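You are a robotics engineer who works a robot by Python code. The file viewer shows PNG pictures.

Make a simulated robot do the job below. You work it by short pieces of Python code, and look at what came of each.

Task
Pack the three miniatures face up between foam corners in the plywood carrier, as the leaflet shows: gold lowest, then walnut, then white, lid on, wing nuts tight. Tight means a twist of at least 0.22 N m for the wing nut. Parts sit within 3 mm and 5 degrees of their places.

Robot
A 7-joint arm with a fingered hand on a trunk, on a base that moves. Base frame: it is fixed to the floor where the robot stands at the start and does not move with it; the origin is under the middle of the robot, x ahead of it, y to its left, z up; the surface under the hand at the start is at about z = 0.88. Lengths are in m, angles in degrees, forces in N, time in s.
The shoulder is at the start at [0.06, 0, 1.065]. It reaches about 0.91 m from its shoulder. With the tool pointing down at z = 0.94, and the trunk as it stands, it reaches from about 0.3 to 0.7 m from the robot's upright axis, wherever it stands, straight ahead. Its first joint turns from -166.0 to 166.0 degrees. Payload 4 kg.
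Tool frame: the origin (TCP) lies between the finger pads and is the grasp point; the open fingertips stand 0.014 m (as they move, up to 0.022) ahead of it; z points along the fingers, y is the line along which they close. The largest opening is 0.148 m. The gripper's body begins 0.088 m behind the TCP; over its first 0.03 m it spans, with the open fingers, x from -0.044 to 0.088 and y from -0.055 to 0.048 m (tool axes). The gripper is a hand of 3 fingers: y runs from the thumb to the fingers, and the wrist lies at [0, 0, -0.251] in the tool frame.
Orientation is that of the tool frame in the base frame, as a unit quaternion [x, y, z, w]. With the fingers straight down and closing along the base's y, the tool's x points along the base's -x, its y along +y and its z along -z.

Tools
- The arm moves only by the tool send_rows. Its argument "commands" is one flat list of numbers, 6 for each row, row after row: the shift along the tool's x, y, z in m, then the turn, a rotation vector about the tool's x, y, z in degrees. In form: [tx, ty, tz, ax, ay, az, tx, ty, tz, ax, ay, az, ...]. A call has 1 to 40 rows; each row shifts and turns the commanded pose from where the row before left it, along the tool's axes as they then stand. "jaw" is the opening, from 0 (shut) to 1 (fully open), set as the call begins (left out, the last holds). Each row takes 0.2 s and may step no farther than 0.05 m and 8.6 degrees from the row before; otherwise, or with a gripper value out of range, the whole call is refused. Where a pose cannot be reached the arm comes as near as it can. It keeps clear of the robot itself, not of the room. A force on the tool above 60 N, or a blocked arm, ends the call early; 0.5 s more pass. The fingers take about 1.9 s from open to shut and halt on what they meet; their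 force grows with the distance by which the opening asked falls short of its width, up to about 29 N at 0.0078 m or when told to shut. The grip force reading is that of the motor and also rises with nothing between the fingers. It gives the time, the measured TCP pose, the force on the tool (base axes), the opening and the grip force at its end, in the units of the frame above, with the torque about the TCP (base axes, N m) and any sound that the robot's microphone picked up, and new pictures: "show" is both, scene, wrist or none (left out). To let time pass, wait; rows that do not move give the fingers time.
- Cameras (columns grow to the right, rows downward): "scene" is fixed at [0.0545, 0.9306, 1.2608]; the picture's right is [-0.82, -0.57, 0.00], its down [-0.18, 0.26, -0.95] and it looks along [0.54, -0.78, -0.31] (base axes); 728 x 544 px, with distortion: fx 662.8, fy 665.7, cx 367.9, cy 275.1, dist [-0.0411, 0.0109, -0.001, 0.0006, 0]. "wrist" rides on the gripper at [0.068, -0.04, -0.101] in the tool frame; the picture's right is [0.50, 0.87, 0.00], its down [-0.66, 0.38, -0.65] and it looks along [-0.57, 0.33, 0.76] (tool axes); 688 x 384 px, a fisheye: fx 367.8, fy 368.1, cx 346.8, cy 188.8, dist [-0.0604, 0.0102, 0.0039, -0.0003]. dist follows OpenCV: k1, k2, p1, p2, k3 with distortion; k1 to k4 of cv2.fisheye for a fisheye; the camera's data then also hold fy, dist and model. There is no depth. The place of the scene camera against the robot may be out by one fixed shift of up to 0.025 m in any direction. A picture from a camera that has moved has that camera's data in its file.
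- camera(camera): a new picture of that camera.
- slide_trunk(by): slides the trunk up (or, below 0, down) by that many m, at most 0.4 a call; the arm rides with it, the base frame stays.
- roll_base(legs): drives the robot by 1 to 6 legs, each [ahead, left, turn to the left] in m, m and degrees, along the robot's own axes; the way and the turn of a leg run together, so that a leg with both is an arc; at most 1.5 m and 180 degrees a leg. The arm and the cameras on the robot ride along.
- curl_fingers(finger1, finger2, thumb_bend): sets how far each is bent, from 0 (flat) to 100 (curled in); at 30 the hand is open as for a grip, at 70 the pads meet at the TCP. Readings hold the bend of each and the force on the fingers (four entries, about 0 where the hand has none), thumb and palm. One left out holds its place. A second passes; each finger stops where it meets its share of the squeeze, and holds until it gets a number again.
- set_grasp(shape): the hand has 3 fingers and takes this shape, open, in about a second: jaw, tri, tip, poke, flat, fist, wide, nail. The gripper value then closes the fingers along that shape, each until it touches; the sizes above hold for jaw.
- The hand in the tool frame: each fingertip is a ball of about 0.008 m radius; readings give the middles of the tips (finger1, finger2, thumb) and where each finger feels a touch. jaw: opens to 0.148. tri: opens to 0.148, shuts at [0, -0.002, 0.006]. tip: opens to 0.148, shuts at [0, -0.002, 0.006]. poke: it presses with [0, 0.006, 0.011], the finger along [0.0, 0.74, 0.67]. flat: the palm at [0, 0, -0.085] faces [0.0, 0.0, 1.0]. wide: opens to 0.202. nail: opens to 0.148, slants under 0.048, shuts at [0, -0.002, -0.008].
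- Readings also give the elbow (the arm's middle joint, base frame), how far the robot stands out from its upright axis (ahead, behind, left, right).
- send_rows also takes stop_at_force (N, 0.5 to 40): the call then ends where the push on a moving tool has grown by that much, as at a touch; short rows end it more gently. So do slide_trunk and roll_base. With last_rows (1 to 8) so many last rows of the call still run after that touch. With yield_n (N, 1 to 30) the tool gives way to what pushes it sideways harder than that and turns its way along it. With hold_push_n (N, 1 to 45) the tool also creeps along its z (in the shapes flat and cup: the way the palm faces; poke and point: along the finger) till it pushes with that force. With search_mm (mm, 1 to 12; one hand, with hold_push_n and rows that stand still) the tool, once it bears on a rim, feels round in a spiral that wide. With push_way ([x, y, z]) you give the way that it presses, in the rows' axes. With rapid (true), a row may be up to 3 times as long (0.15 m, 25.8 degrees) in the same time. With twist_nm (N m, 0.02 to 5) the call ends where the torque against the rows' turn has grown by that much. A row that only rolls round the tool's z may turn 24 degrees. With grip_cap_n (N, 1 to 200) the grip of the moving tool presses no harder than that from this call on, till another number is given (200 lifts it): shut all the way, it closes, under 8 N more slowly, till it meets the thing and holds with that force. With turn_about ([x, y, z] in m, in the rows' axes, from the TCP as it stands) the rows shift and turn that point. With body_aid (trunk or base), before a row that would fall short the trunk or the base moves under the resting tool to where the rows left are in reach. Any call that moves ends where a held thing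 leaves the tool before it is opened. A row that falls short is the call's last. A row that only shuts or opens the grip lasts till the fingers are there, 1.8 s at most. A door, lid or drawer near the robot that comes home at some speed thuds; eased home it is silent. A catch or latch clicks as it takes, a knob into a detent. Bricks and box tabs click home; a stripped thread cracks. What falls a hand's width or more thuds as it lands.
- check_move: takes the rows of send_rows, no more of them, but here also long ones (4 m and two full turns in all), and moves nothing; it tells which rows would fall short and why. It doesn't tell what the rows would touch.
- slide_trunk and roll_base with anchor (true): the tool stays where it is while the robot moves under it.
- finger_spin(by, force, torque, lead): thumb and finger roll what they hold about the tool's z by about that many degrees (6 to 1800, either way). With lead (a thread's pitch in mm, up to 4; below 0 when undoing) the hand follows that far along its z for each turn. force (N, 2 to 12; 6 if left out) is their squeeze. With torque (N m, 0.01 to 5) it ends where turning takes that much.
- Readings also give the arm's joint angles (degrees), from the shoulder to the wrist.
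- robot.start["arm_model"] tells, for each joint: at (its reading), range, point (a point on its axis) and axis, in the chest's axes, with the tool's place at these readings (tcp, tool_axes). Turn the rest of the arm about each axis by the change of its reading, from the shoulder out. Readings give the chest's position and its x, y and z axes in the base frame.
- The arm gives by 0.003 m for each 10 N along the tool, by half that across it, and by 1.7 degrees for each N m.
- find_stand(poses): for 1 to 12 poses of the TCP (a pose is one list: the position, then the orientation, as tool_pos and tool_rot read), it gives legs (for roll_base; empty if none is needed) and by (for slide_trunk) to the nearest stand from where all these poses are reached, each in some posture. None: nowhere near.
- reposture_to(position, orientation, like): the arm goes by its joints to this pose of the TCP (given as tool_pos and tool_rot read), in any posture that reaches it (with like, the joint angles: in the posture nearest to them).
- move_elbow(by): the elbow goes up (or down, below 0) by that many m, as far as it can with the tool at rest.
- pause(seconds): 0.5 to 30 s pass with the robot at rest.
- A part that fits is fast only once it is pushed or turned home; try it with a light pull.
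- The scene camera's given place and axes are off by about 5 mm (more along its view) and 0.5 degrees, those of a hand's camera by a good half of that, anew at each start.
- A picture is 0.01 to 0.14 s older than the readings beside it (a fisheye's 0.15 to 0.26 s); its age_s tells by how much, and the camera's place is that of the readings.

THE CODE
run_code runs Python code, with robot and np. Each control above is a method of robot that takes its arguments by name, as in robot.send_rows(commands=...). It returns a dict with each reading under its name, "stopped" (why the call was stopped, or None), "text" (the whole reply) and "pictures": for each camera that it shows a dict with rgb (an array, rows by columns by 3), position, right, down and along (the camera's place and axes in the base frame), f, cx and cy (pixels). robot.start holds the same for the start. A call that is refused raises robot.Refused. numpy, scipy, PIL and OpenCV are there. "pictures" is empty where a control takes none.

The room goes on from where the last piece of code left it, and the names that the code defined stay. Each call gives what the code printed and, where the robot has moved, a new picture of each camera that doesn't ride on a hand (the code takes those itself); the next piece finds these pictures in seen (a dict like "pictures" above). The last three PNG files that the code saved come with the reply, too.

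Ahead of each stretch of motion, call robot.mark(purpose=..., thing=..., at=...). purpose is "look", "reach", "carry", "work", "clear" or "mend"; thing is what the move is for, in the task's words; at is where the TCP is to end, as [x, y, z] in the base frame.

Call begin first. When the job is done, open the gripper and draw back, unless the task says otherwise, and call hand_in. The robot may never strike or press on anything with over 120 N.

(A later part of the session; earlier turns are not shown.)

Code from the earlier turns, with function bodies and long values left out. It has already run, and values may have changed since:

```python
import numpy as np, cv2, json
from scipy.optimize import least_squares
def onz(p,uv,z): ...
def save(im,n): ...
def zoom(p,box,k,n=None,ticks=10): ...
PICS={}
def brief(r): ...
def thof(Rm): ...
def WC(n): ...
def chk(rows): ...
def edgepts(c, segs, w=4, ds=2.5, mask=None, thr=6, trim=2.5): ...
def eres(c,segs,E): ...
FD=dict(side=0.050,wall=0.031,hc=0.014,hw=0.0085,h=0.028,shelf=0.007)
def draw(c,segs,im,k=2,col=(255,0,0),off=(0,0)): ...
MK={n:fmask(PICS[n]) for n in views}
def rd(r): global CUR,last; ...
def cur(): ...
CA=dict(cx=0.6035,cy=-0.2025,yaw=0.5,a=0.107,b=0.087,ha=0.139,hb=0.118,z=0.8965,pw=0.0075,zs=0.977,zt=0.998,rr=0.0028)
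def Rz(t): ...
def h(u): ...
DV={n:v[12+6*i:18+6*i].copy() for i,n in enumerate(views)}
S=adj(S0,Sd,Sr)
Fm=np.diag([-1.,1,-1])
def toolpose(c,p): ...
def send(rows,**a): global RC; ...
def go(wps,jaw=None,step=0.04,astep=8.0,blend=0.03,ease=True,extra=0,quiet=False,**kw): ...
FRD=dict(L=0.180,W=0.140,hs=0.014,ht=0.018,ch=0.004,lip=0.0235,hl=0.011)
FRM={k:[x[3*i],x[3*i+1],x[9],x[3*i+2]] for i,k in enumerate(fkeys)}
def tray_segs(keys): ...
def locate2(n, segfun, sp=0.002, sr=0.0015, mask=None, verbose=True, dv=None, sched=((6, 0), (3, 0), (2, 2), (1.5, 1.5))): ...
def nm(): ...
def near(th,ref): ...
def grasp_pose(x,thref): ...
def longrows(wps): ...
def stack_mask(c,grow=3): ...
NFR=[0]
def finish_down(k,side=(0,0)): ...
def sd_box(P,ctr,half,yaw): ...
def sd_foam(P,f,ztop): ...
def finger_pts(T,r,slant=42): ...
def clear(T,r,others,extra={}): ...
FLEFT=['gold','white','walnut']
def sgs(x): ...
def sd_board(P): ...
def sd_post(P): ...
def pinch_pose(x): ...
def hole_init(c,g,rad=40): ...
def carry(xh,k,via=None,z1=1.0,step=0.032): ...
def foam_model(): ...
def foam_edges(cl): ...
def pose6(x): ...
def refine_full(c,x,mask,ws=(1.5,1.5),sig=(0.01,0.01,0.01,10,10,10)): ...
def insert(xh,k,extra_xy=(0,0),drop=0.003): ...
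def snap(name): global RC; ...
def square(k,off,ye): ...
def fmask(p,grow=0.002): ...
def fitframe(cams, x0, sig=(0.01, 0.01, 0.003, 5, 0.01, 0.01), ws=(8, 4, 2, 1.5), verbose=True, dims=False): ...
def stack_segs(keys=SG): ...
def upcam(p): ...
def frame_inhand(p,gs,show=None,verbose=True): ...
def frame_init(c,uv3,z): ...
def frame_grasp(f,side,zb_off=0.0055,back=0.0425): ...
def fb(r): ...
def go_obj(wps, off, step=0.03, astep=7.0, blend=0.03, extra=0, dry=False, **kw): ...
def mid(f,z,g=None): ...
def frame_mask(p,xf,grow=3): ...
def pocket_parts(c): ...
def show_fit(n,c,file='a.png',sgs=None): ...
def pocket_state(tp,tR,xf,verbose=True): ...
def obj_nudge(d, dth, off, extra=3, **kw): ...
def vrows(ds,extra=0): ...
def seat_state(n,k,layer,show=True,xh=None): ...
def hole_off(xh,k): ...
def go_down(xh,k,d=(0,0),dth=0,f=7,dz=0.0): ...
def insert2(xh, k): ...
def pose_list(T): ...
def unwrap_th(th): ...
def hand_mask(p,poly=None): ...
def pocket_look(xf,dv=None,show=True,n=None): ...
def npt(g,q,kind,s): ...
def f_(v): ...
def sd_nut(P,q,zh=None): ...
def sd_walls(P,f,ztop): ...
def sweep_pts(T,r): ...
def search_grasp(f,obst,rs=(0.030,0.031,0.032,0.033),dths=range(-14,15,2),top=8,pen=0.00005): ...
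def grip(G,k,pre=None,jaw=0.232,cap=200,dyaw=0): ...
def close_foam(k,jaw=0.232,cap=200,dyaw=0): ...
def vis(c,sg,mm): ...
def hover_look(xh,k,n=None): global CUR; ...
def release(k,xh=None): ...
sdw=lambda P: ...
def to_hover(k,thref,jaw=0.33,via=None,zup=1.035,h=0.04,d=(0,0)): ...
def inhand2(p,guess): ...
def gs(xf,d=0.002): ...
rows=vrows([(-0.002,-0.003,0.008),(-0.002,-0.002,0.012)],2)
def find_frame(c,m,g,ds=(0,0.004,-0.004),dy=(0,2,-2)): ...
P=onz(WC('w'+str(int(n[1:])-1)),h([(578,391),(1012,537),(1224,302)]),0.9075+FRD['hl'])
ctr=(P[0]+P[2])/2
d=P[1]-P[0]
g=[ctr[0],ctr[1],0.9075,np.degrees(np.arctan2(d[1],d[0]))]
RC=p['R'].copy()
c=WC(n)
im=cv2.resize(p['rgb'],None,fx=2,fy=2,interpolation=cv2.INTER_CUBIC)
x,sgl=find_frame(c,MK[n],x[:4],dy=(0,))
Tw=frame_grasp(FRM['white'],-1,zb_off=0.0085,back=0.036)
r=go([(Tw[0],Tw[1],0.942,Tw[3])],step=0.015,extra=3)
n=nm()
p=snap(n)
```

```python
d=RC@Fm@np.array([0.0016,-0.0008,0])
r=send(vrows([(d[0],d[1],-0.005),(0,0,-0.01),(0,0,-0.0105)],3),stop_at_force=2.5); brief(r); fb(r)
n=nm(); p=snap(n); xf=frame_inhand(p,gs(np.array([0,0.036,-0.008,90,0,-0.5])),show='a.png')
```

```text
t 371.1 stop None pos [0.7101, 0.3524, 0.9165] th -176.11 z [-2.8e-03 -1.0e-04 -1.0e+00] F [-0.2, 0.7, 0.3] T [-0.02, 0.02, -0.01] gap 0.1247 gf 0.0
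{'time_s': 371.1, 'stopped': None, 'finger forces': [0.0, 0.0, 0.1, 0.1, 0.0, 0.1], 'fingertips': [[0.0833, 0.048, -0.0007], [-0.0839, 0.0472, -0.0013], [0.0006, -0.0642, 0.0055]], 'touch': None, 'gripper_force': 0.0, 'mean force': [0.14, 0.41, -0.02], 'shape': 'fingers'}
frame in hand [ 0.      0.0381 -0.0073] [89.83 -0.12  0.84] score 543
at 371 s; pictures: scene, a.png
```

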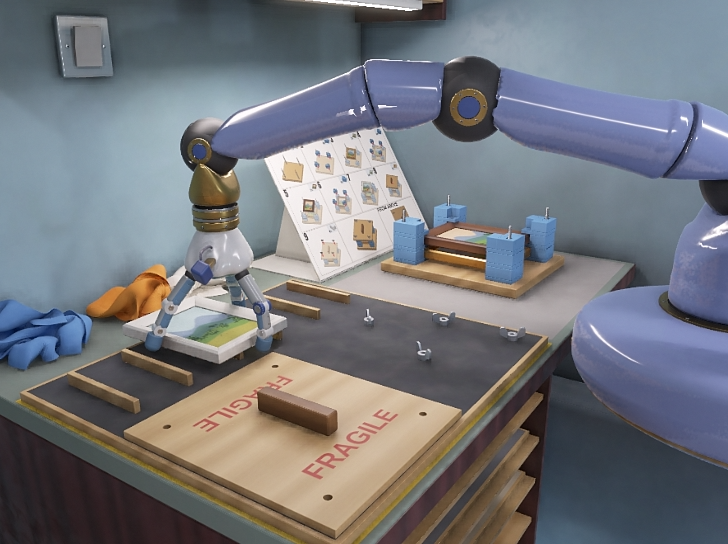

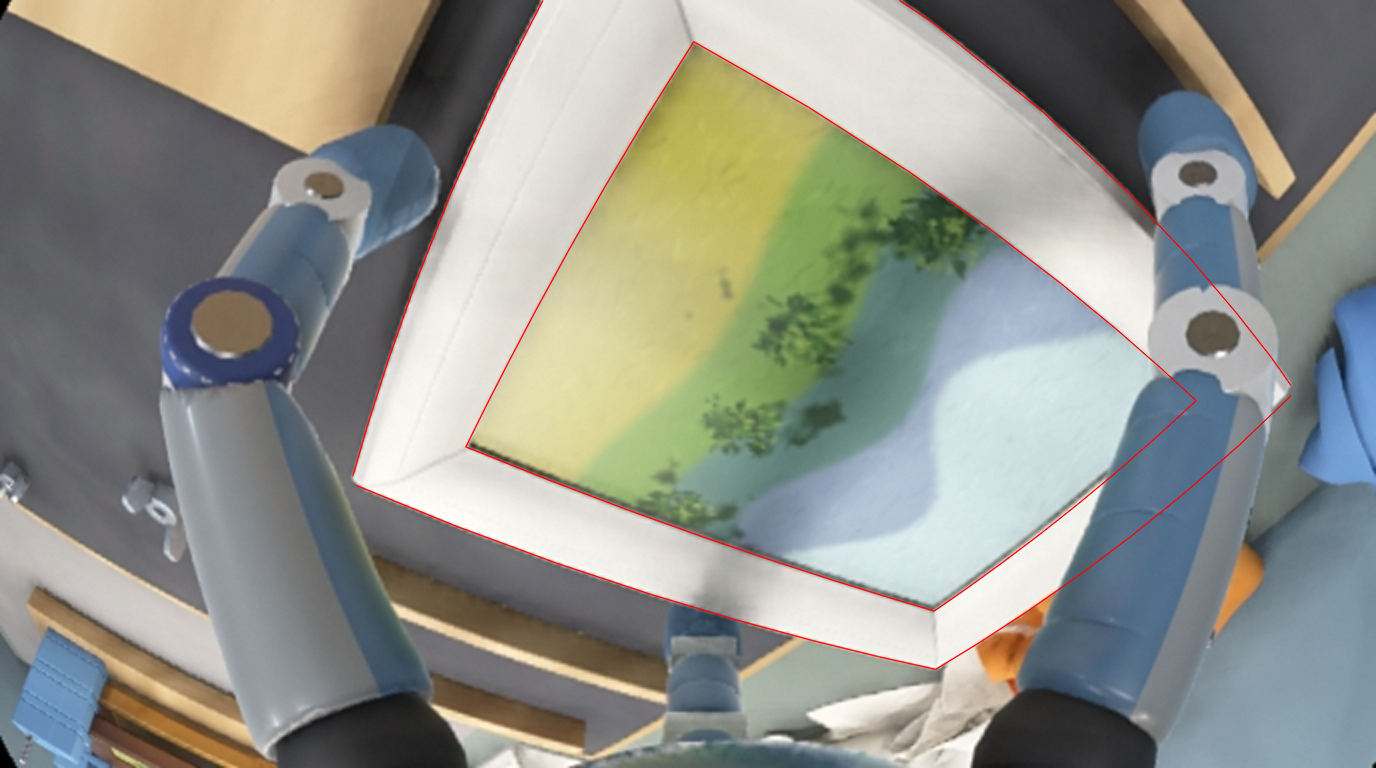

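```python
d=RC@Fm@np.array([0,0.0028,0])
r=send(vrows([d],2)); brief(r)
n=nm(); p=snap(n); xf=frame_inhand(p,gs(xf+[0,-0.0025,0,0,0,0]))
if xf[1]<0.0365:
    r=rd(robot.curl_fingers(finger1=40,finger2=40)); fb(r); print(r['bend'],r['tool_pos'])
    n=nm(); p=snap(n); xf=frame_inhand(p,gs(xf+[-0.001,-0.0025,0,0,0,0]),show='a.png')
```

```text
t 371.8 stop None pos [0.7125, 0.3528, 0.9174] th -176.11 z [-2.8e-03 -1.0e-04 -1.0e+00] F [-0.2, 0.4, 0.3] T [0.03, -0.01, 0.03] gap 0.1247 gf 0.1
frame in hand [ 0.0003  0.0354 -0.0072] [89.79 -0.15  0.81] score 516
{'time_s': 372.9, 'stopped': None, 'finger forces': [12.6, 12.3, 0.0, 0.0, 5.7, 0.0], 'fingertips': [[0.0763, 0.0429, 0.0024], [-0.0786, 0.0422, 0.0021], [-0.0003, -0.0636, 0.0043]], 'touch': [[0.0687, 0.0425, -0.0053], [-0.071, 0.0407, -0.0065], [0.0001, -0.0573, 0.0043]], 'gripper_force': 15.2, 'mean force': [0.7, 0.1, 0.17], 'shape': 'fingers'}
[26.0, 25.0, 38.0] [0.7125, 0.3533, 0.9174]
frame in hand [ 0.0002  0.0331 -0.0077] [89.49  0.18 -0.17] score 309
at 373 s; pictures: scene, a.png
```

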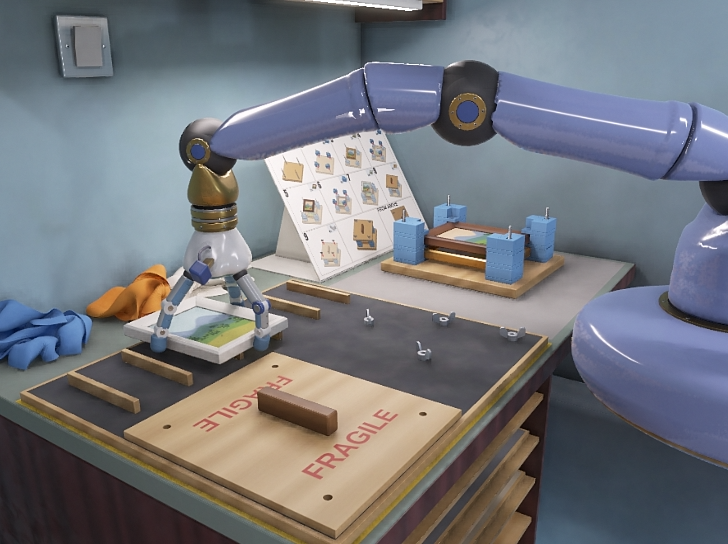

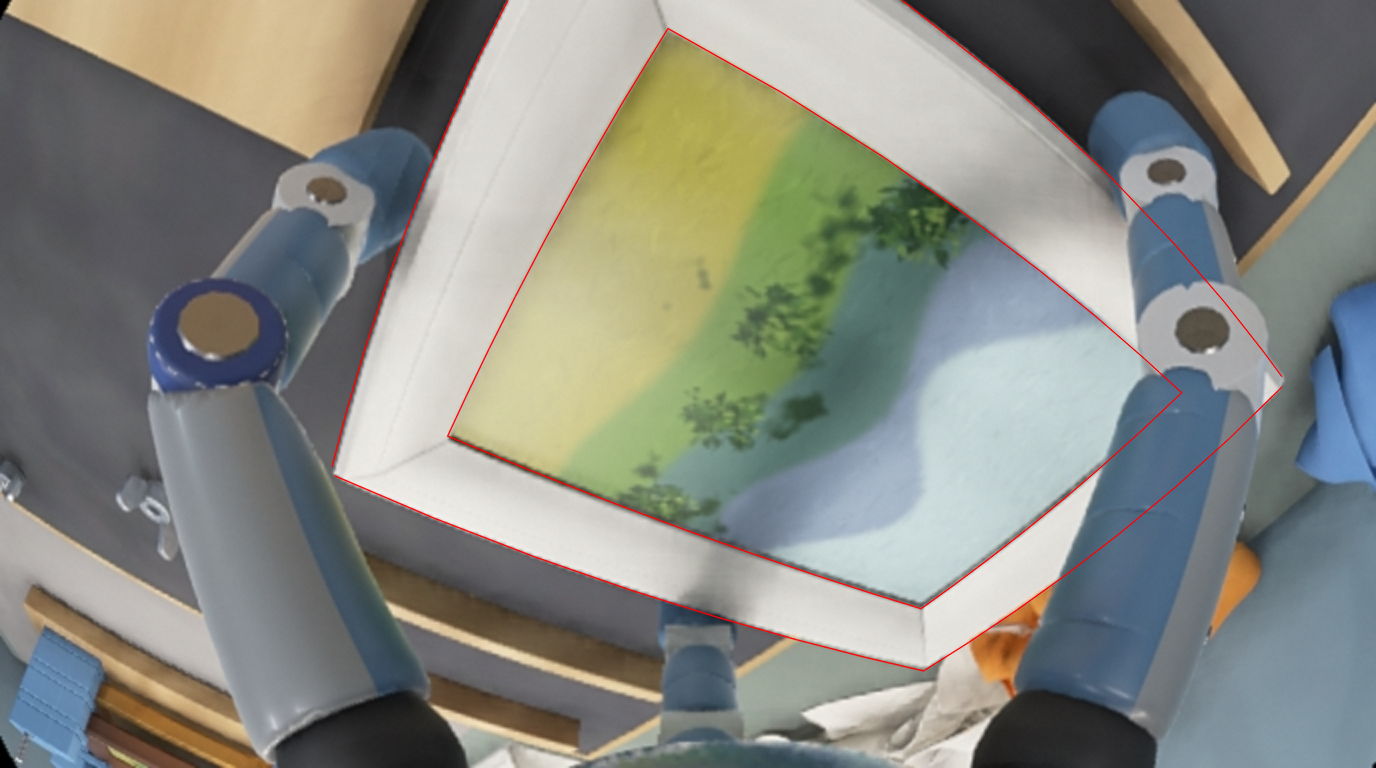

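```python
robot.mark(purpose='carry',thing='white miniature',at=[0.571,-0.205,0.966])
r=send(vrows([(0,-0.001,0.003),(0,-0.001,0.004)],5)); brief(r); fb(r)
n=nm(); p=snap(n); xf=frame_inhand(p,gs(xf),show='a.png')
```

```text
t 374.4 stop None pos [0.7115, 0.3501, 0.9227] th -176.03 z [-0.0042 -0.0016 -1.    ] F [-0.2, 0.4, -2.0] T [-0.03, 0.05, 0.0] gap 0.1154 gf 15.7
{'time_s': 374.4, 'stopped': None, 'finger forces': [12.6, 12.7, 0.0, 0.0, 6.0, 0.0], 'fingertips': [[0.0752, 0.0436, 0.0027], [-0.0774, 0.0422, 0.0019], [0.0003, -0.0621, 0.004]], 'touch': [[0.0688, 0.043, -0.0052], [-0.0712, 0.0418, -0.0056], [0.0, -0.0566, 0.0044]], 'gripper_force': 15.7, 'mean force': [0.05, -0.16, -2.06], 'shape': 'fingers'}
frame in hand [ 0.0008  0.0339 -0.0078] [ 8.9e+01 -1.7e-01 -6.0e-02] score 310
at 374 s; pictures: scene, a.png
```

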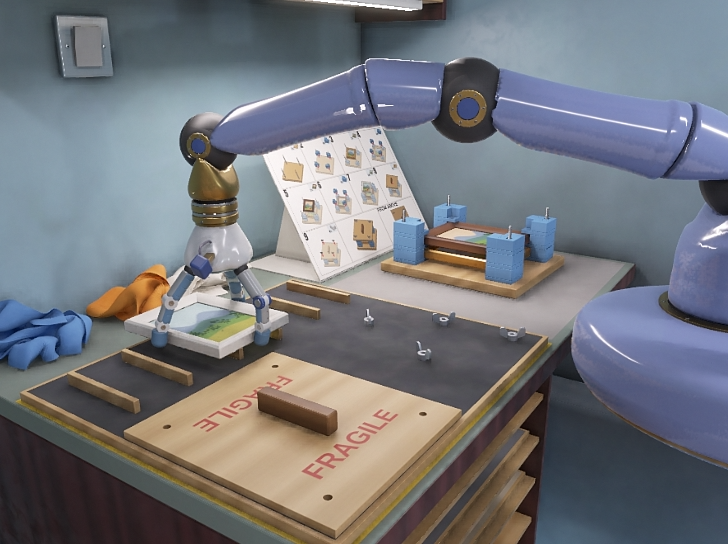

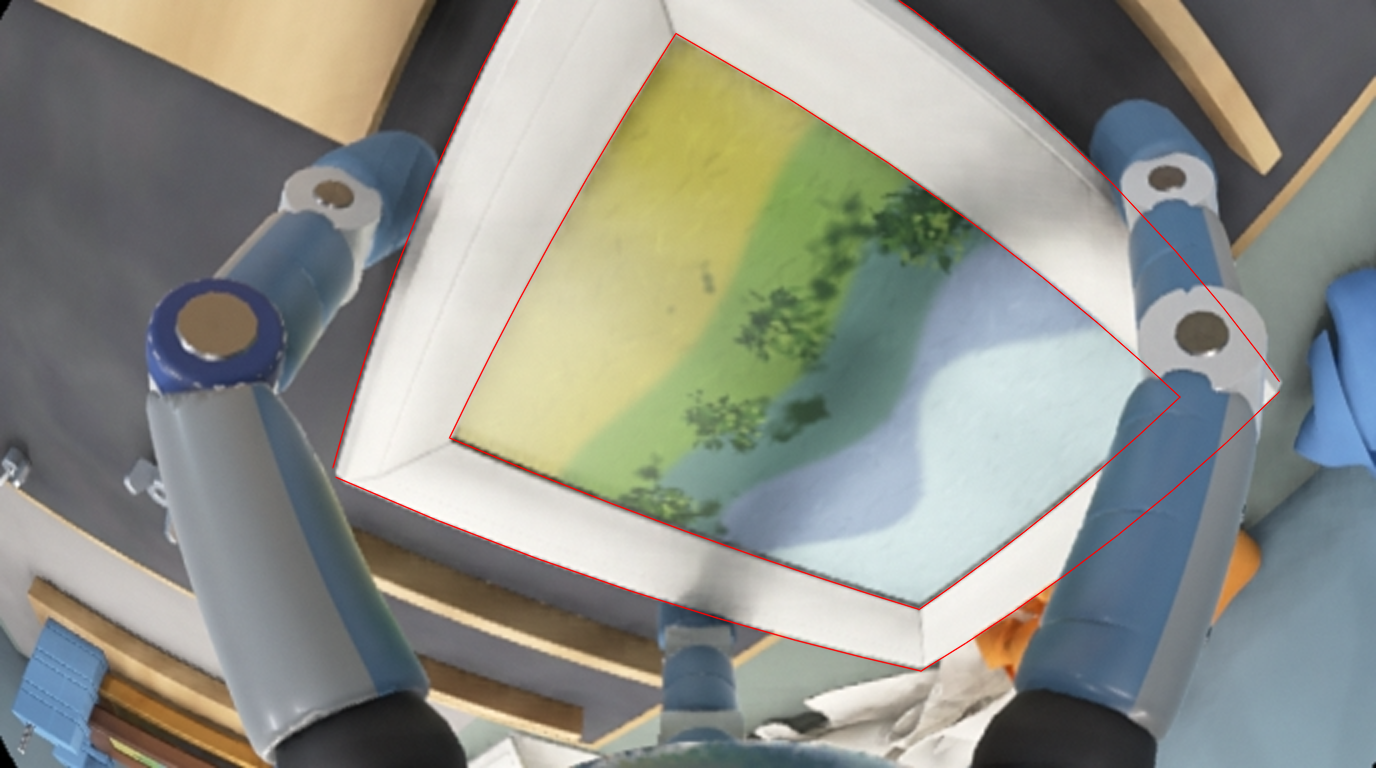

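```python
c0=cur()[0]+RC@Fm@xf[:3]; th0=unwrap_th(thof(RC)); thT=CA['yaw']-(xf[3]-90)-180; print(c0,th0,thT)
W=[mid(0.02,0.95),mid(0.52,1.022),mid(1,1.014)]
r=go_obj(W,xf,step=0.034,blend=0.025,extra=3); fb(r)
THUMBPOLY=np.array([(444,155),(404,125),(348,132),(275,175),(212,272),(152,292),(140,350),(143,420),(200,625),(272,768),(474,768),(434,688),(286,390),(294,360),(358,298),(366,262),(424,238)])
xf,ol,ye,n=pocket_look(xf)
```

```text
[0.74459302 0.35296927 0.91484672] -176.01234693960538 -179.51394772872965
t 378.9 stop None pos [0.5685, -0.2047, 1.0208] th -179.68 z [-0.0028  0.0028 -1.    ] F [-0.2, -0.4, -1.9] T [-0.04, 0.04, -0.01] gap 0.1147 gf 14.7
{'time_s': 378.9, 'stopped': None, 'finger forces': [12.3, 12.3, 0.0, 0.0, 5.7, 0.0], 'fingertips': [[0.0752, 0.0436, 0.0027], [-0.0785, 0.042, 0.0022], [0.0003, -0.0621, 0.004]], 'touch': [[0.0694, 0.0425, -0.0056], [-0.0713, 0.0423, -0.0058], [0.0003, -0.0555, 0.0038]], 'gripper_force': 14.7, 'mean force': [-0.03, -0.21, -1.58], 'shape': 'fingers'}
frame in hand [ 0.0009  0.0354 -0.0085] [ 8.924e+01 -5.300e-01  6.000e-02] score 449
loc w144 [ 2.36 -0.33 -0.88] [ 0.09 -0.07 -0.15] sd [0.42 0.23 0.11] n 132 27 med 0.08 0.87
centre off mm [ 0.22 -1.39] z 1.0112 yaw err 0.10 normal [ 0.0117 -0.0047  0.9999]
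  corner [1. 1.] gap mm [0.8  1.98] z 1.0105
  corner [ 1. -1.] gap mm [ 0.55 -0.48] z 1.0099
  corner [-1. -1.] gap mm [ 1.23 -0.8 ] z 1.0120
  corner [-1.  1.] gap mm [0.99 2.3 ] z 1.0126
at 379 s; pictures: scene, a.png
```

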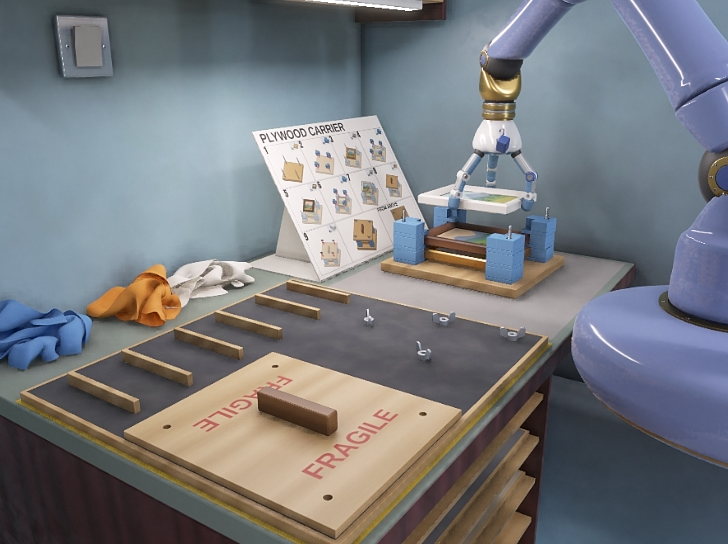

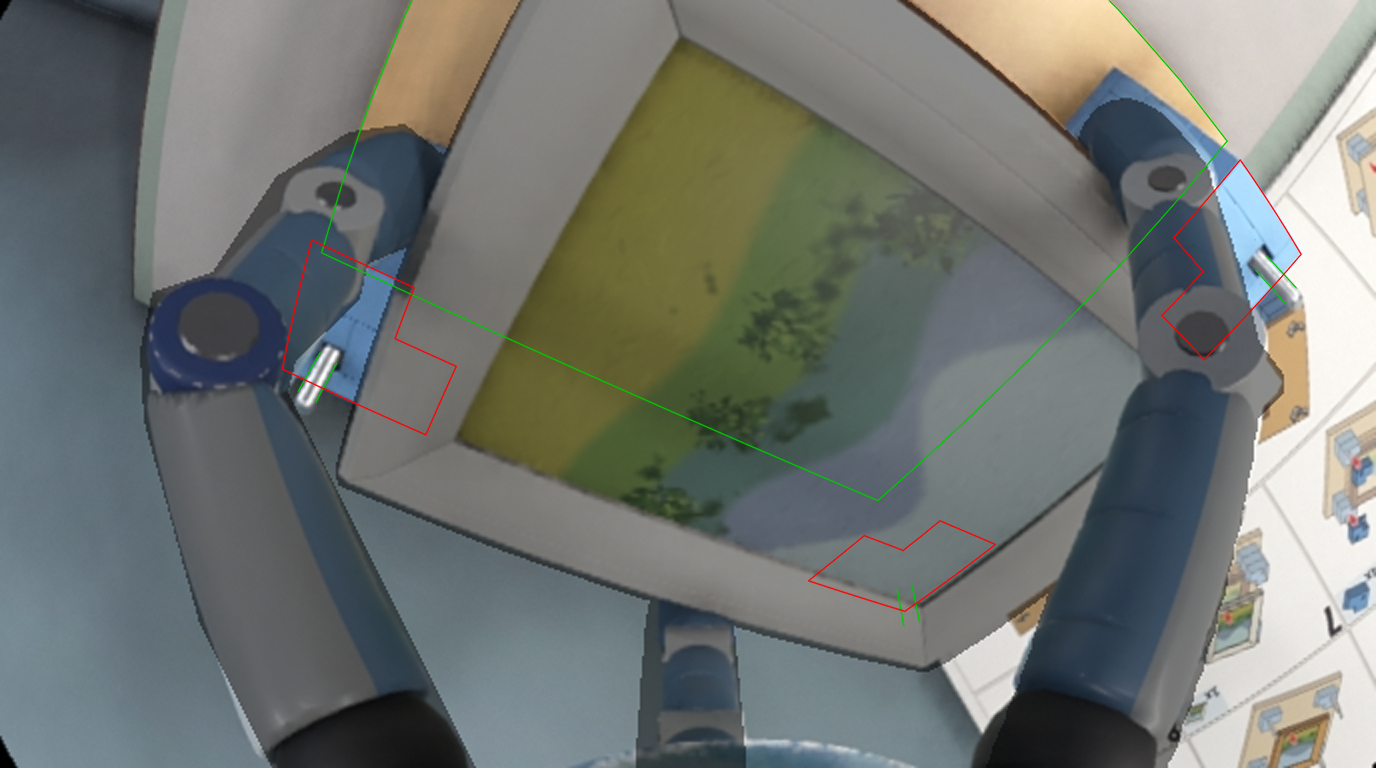

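```python
def near_edges(n,xf,show=None):
    p=PICS[n]; c=upcam(p); m=hand_mask(p); z=xf[2]+0.0105; Rm=pose6(np.r_[xf[:4],0,0]); a,b=FRD['L']/2,FRD['W']/2
    C=np.array([(-a,b,0),(a,b,0),(-a,-b,0)])@Rm.T+[xf[0],xf[1],z]   # near long side, near short side
    sg=np.array([(C[0],C[1]),(C[0],C[2])]); E=edgepts(c,sg,w=6,mask=m,thr=4); P=onz(c,E[2],z); out=[]
    for i,ax in((0,0),(1,1)):
        Q=P[E[0]==i]; o=least_squares(lambda v:(Q[:,ax]-v[0]-v[1]*(Q[:,1-ax]-xf[1-ax]))*1e3,[np.median(Q[:,ax]),0],loss='cauchy',f_scale=0.15); out+=list(o.x); 
        print(n,'side',i,'n',len(Q),'range',Q[:,1-ax].min().round(3),Q[:,1-ax].max().round(3),'pos %.4f'%o.x[0],'slope deg %.2f'%np.degrees(o.x[1]),'med %.2f'%np.median(np.abs(o.fun)))
    if show:
        im=cv2.resize(p['rgb'],None,fx=2,fy=2,interpolation=cv2.INTER_CUBIC)
        for u in E[2]: cv2.circle(im,(int(u[0]*2+0.5),int(u[1]*2+0.5)),1,(255,0,0),-1)
        save(im,show)
    print('  centre',round(out[0]+b,4),round(out[2]+a,4)); return out
near_edges('w92',np.array([-0.001,0.0339,-0.0103,89.99,-0.76,-0.58]),'b.png'); near_edges(n,xf,'a.png');
```

```text
w92 side 0 n 45 range -0.006 0.123 pos -0.0710 slope deg 0.06 med 0.06
w92 side 1 n 87 range -0.04 0.068 pos -0.0563 slope deg -0.03 med 0.03
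  centre -0.0011 0.0339
w144 side 0 n 48 range -0.007 0.126 pos -0.0692 slope deg 0.62 med 0.02
w144 side 1 n 96 range -0.042 0.069 pos -0.0552 slope deg -0.72 med 0.03
  centre 0.0007 0.035
at 379 s; pictures: b.png, a.png
```

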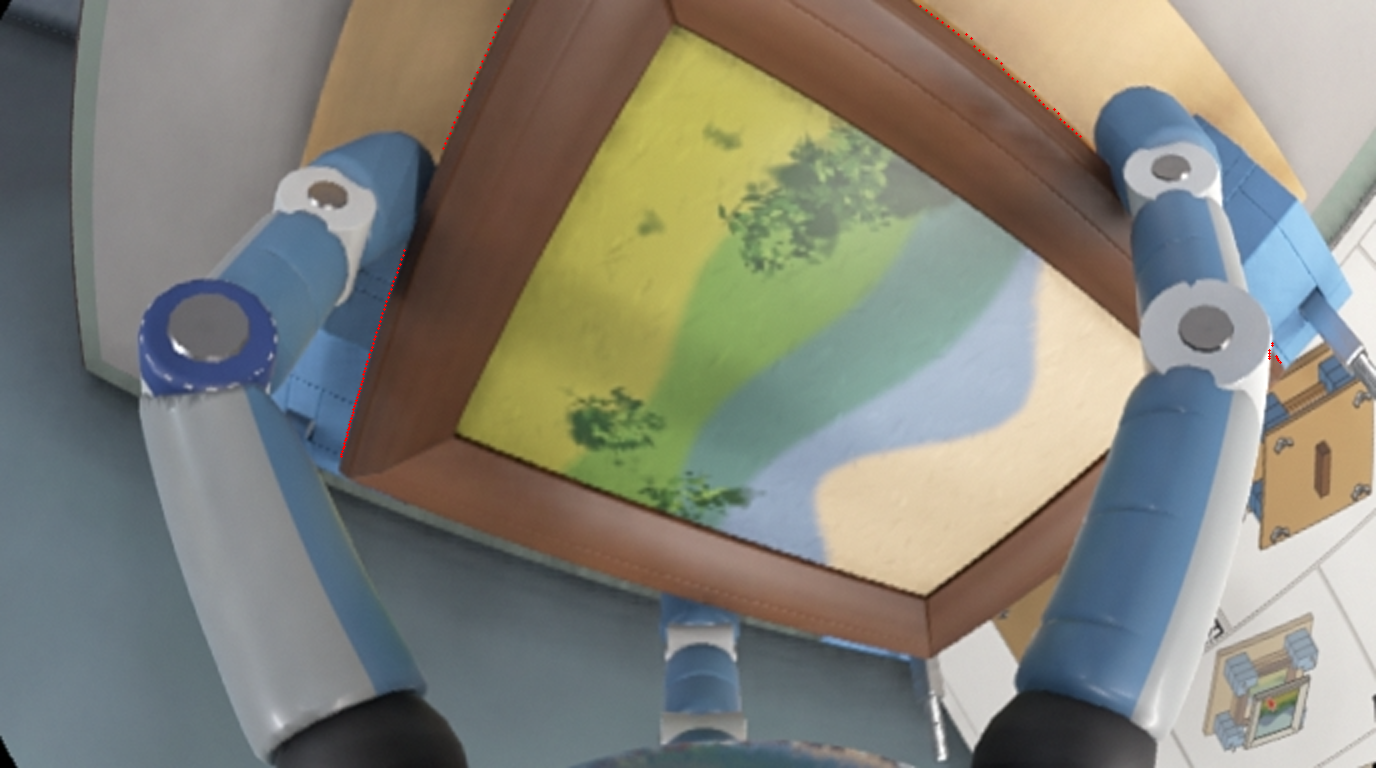

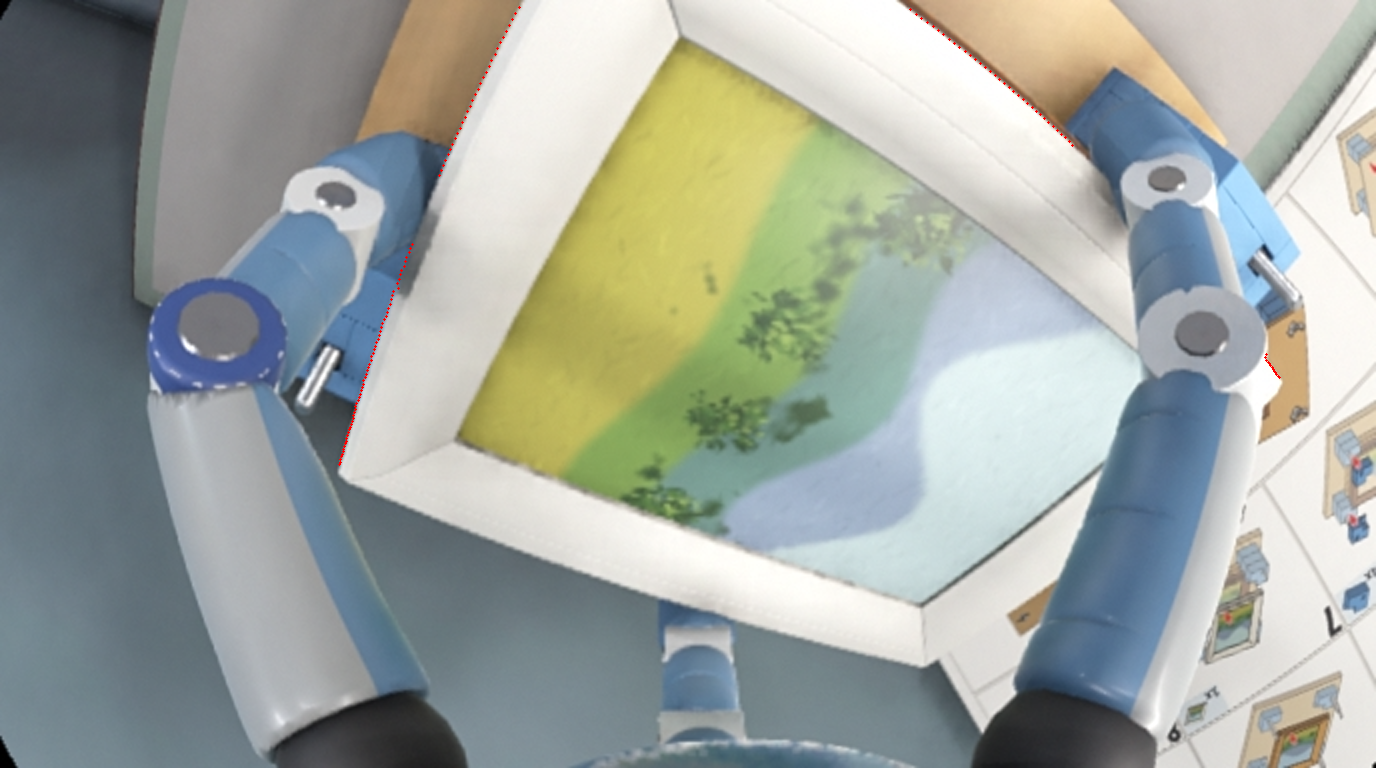

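```python
import io,contextlib
def pocket_look(xf,dv=None,show=True,n=None):
    if n is None: n=nm(); p=snap(n)
    p=PICS[n]; xf=frame_inhand(p,gs(xf,0.0015))
    with contextlib.redirect_stdout(io.StringIO()): o=near_edges(n,xf)
    xf=xf.copy(); xf[0]=o[0]+FRD['W']/2; xf[1]=o[2]+FRD['L']/2; xf[3]=90+np.degrees(o[3]-o[1])/2; print('  by near edges',xf[:2].round(4),xf[3].round(2))
    MK[n]=hand_mask(p)|frame_mask(p,xf,grow=2)
    c=locate2(n,pocket_parts,sp=0.003,sr=0.004,dv=dv,sched=((8,0),(4,0),(3,3),(2,2),(1.5,1.5)))
    if show: show_fit(n,c)
    tp,tR=toolpose(c,p); ol,ye=pocket_state(tp,tR,xf); return xf,ol,ye,n
FD['h']=0.0265
xf,ol,ye,n=pocket_look(xf,DV[n].copy(),n=n,show=False)
dz=0.9825-ol[2]; ex,ey=-ol[0],-ol[1]+0.0002
r=send(vrows([(ex,ey,dz*0.4),(0,0,dz*0.4),(0,0,dz*0.2)],3)); brief(r)
xf,ol,ye,n=pocket_look(xf,DV[n].copy())
```

```text
frame in hand [ 0.0009  0.0349 -0.0097] [89.3  -0.43 -1.11] score 350
  by near edges [0.0007 0.0349] 89.33
loc w144 [ 1.39 -0.7  -1.77] [ 0.19 -0.21 -0.15] sd [0.25 0.21 0.09] n 133 25 med 0.09 0.19
centre off mm [-0.96 -1.42] z 1.0092 yaw err 0.19 normal [0.0073 0.0139 0.9999]
  corner [1. 1.] gap mm [2.09 1.88] z 1.0076
  corner [ 1. -1.] gap mm [ 1.61 -0.36] z 1.0096
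  corner [-1. -1.] gap mm [ 0.17 -0.96] z 1.0109
  corner [-1.  1.] gap mm [-0.31  2.48] z 1.0089
t 380.2 stop None pos [0.5729, -0.2041, 0.9947] th -179.68 z [-0.0028  0.0028 -1.    ] F [0.2, 0.3, -1.5] T [0.02, 0.07, 0.01] gap 0.1146 gf 15.1
frame in hand [ 0.0009  0.0349 -0.0098] [89.32 -0.39 -1.17] score 350
  by near edges [0.0008 0.0349] 89.33
loc w145 [ 1.32 -0.18 -0.52] [ 0.19  0.02 -0.12] sd [0.19 0.18 0.07] n 152 18 med 0.09 0.22
centre off mm [ 3.32 -0.34] z 0.9835 yaw err 0.18 normal [0.0112 0.0148 0.9998]
  corner [1. 1.] gap mm [-2.2   0.82] z 0.9814
  corner [ 1. -1.] gap mm [-2.66  0.7 ] z 0.9835
  corner [-1. -1.] gap mm [4.44 0.15] z 0.9855
  corner [-1.  1.] gap mm [3.99 1.37] z 0.9834
at 380 s; pictures: scene, a.png
```

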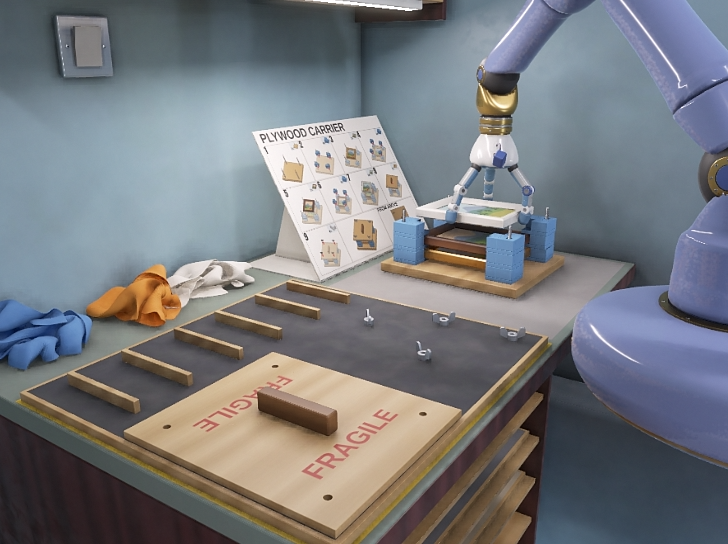

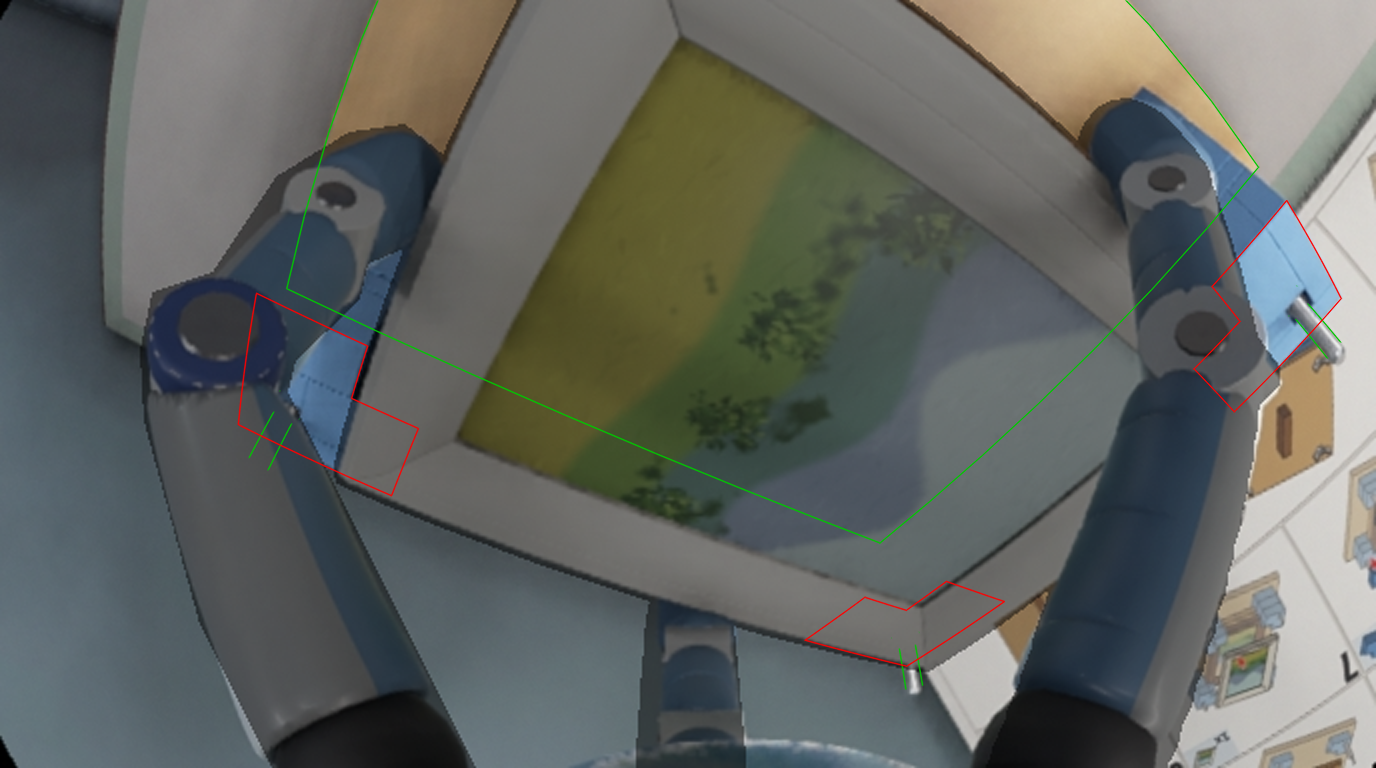

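```python
r=obj_nudge([-ol[0]*0.85,-ol[1]+0.0002,-0.003],-ye,xf); brief(r)
xf,ol,ye,n=pocket_look(xf,DV[n].copy())
```

```text
t 381.1 stop None pos [0.5701, -0.2033, 0.9908] th -179.68 z [-0.0028  0.0028 -1.    ] F [-0.3, -0.1, -1.8] T [0.01, 0.07, 0.03] gap 0.1146 gf 15.2
frame in hand [ 0.0009  0.0349 -0.0098] [89.36 -0.4  -1.16] score 347
  by near edges [0.0008 0.0349] 89.38
loc w146 [-1.25 -0.52 -0.83] [ 0.13 -0.16 -0.06] sd [0.2  0.19 0.06] n 193 21 med 0.14 0.49
centre off mm [0.1  0.11] z 0.9800 yaw err 0.25 normal [0.0063 0.0176 0.9998]
  corner [1. 1.] gap mm [1.1  0.25] z 0.9782
  corner [ 1. -1.] gap mm [0.47 1.27] z 0.9806
  corner [-1. -1.] gap mm [1.31 0.48] z 0.9818
  corner [-1.  1.] gap mm [0.68 1.05] z 0.9793
at 381 s; pictures: scene, a.png
```

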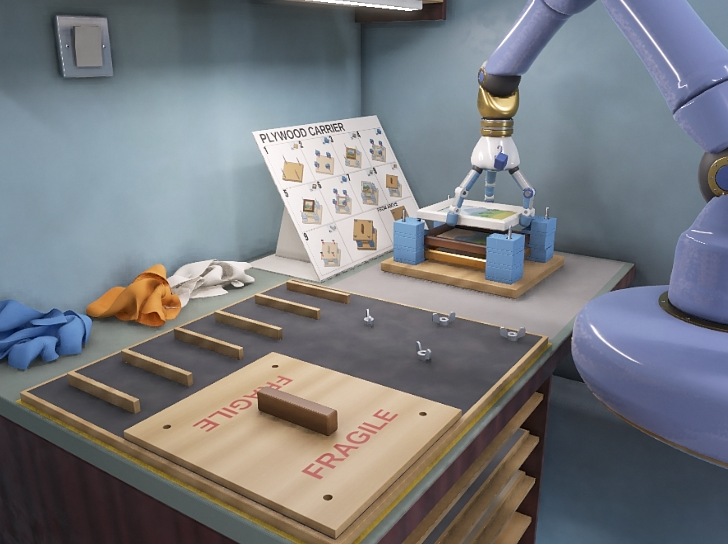

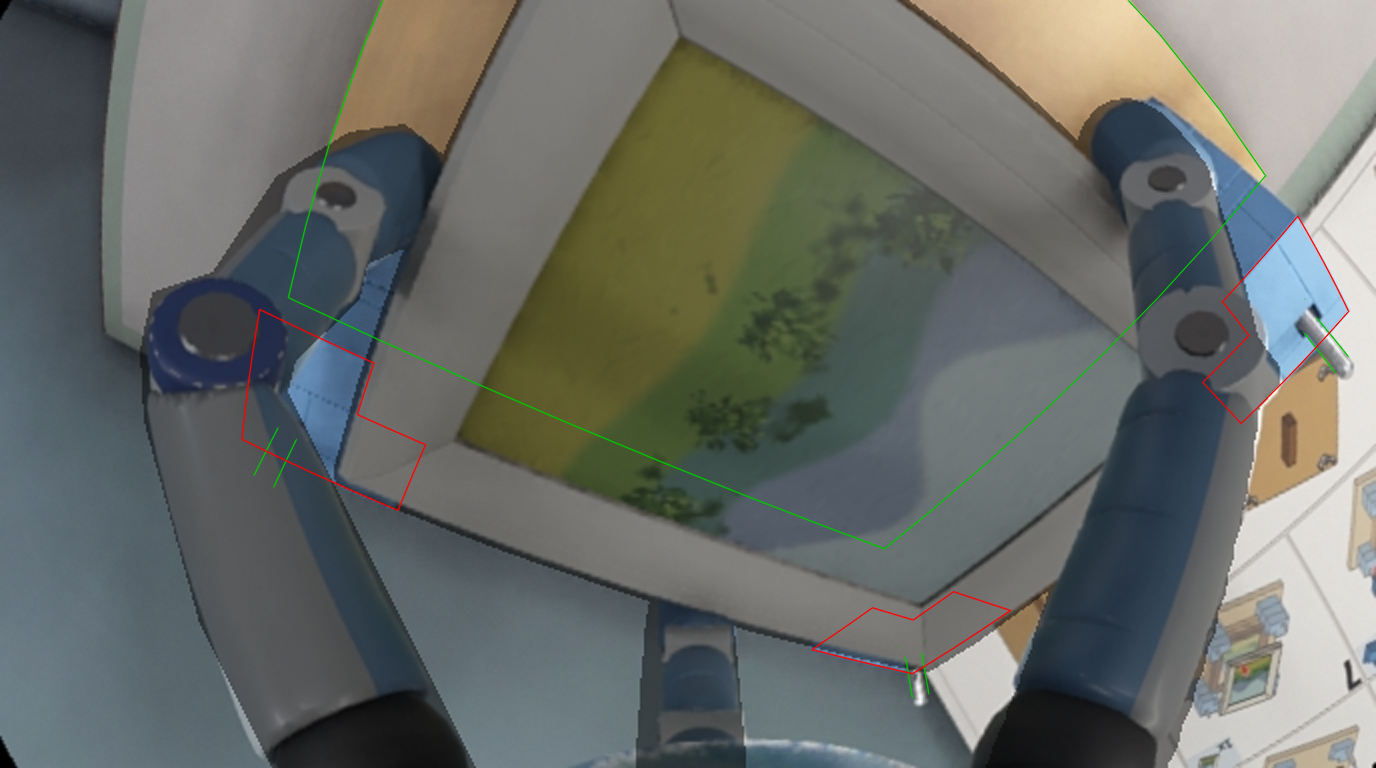

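```python
o=RC@Fm@xf[:3]; dd=o-Rz(-0.22)@o
rows=vrows([(dd[0],dd[1],-0.001)]); rows[5]=0.22
r=send(rows+vrows([(0,0,-0.002)]+[(0,0,-0.004)]*5+[(0,0,-0.002)],3),stop_at_force=4); brief(r); fb(r)
xf,ol,ye,n=pocket_look(xf,DV[n].copy())
```

```text
t 383.6 stop stopped in row 10: the force on the tool changed by as much as was asked; the commanded pose now lies on the row's line, as far along as the tool got pos [0.569, -0.2024, 0.9669] th -179.51 z [-0.0014  0.0014 -1.    ] F [-0.5, 0.0, 0.8] T [-0.04, -0.06, 0.01] gap 0.1191 gf 10.8
{'time_s': 383.6, 'stopped': "stopped in row 10: the force on the tool changed by as much as was asked; the commanded pose now lies on the row's line, as far along as the tool got", 'finger forces': [10.2, 10.1, 0.0, 0.0, 0.1, 0.0], 'fingertips': [[0.0705, 0.0409, 0.0049], [-0.0751, 0.0402, 0.0045], [-0.0001, -0.0733, 0.0056]], 'touch': [[0.0678, 0.0407, -0.0054], [-0.0721, 0.0396, -0.0063], None], 'gripper_force': 10.8, 'mean force': [-0.43, -0.22, 0.59], 'shape': 'fingers'}
frame in hand [ 0.0013  0.0344 -0.0084] [89.27 -0.19  0.  ] score 507
  by near edges [0.0012 0.0343] 89.49
loc w147 [ 1.03 -0.55 -0.01] [-0.16  0.04 -0.12] sd [0.15 0.18 0.05] n 307 23 med 0.14 0.44
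centre off mm [0.24 1.52] z 0.9585 yaw err 0.32 normal [0.0029 0.0032 1.    ]
  corner [1. 1.] gap mm [ 1.05 -1.27] z 0.9580
  corner [ 1. -1.] gap mm [0.26 2.78] z 0.9585
  corner [-1. -1.] gap mm [1.52 1.77] z 0.9590
  corner [-1.  1.] gap mm [ 0.73 -0.26] z 0.9585
at 384 s; pictures: scene, a.png
```

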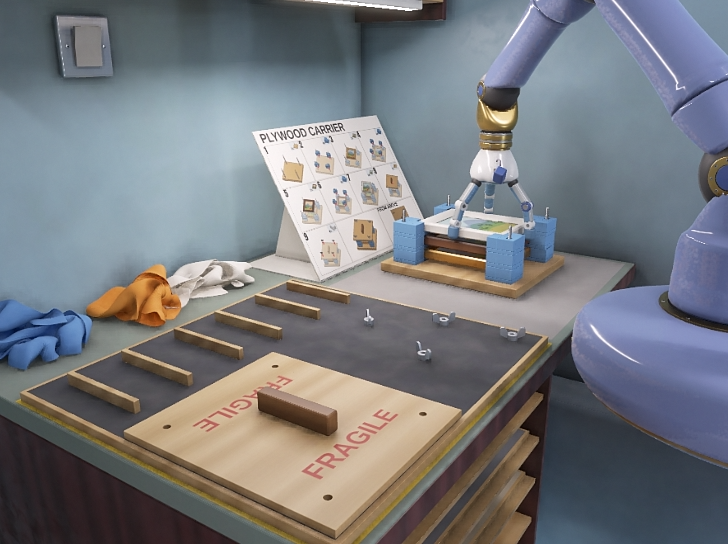

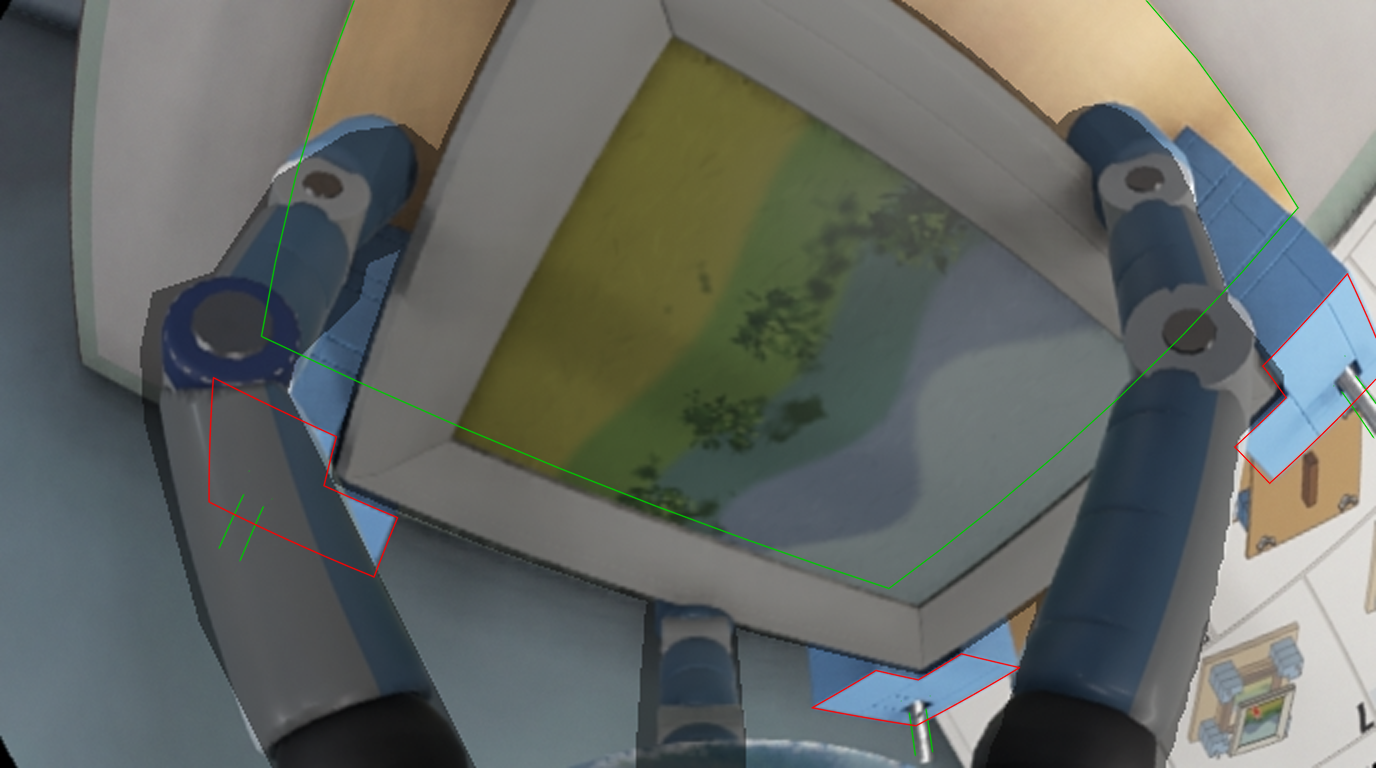

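```python
robot.mark(purpose='clear',thing='white miniature',at=[0.569,-0.2024,1.05])
r=rd(robot.curl_fingers(finger1=19,finger2=19,thumb_bend=31)); fb(r)
assert max(r['finger forces'])<0.6
FLEFT.remove('white'); NFR[0]=3
p0=cur()[0]; th0=unwrap_th(thof(RC))
r=go([(p0[0],p0[1],1.05,th0)],step=0.035,extra=2)
n=nm(); p=snap(n); print(n); save(cv2.resize(p['rgb'],None,fx=2,fy=2,interpolation=cv2.INTER_CUBIC),'a.png')
ims=[robot.camera(camera='scene')['pictures']['scene']['rgb'].astype(np.float32) for i in range(6)]
sc=dict(S); sc['rgb']=np.mean(ims,0).astype(np.uint8); SC3=sc
zoom(sc,(375,185,570,305),7,'b.png')
```

```text
{'time_s': 384.9, 'stopped': None, 'finger forces': [0.0, 0.0, 0.0, 0.0, 0.1, 0.1], 'fingertips': [[0.0833, 0.0483, -0.0008], [-0.0825, 0.0482, -0.0014], [0.0006, -0.0804, 0.0061]], 'touch': None, 'gripper_force': 0.2, 'mean force': [-0.1, 0.28, 0.33], 'shape': 'fingers'}
t 386.3 stop None pos [0.5687, -0.2047, 1.0519] th -179.51 z [-0.0028  0.0028 -1.    ] F [0.5, 0.3, -0.8] T [-0.01, -0.02, 0.0] gap 0.1368 gf 0.0
w148
at 386 s; pictures: scene, a.png, b.png
```

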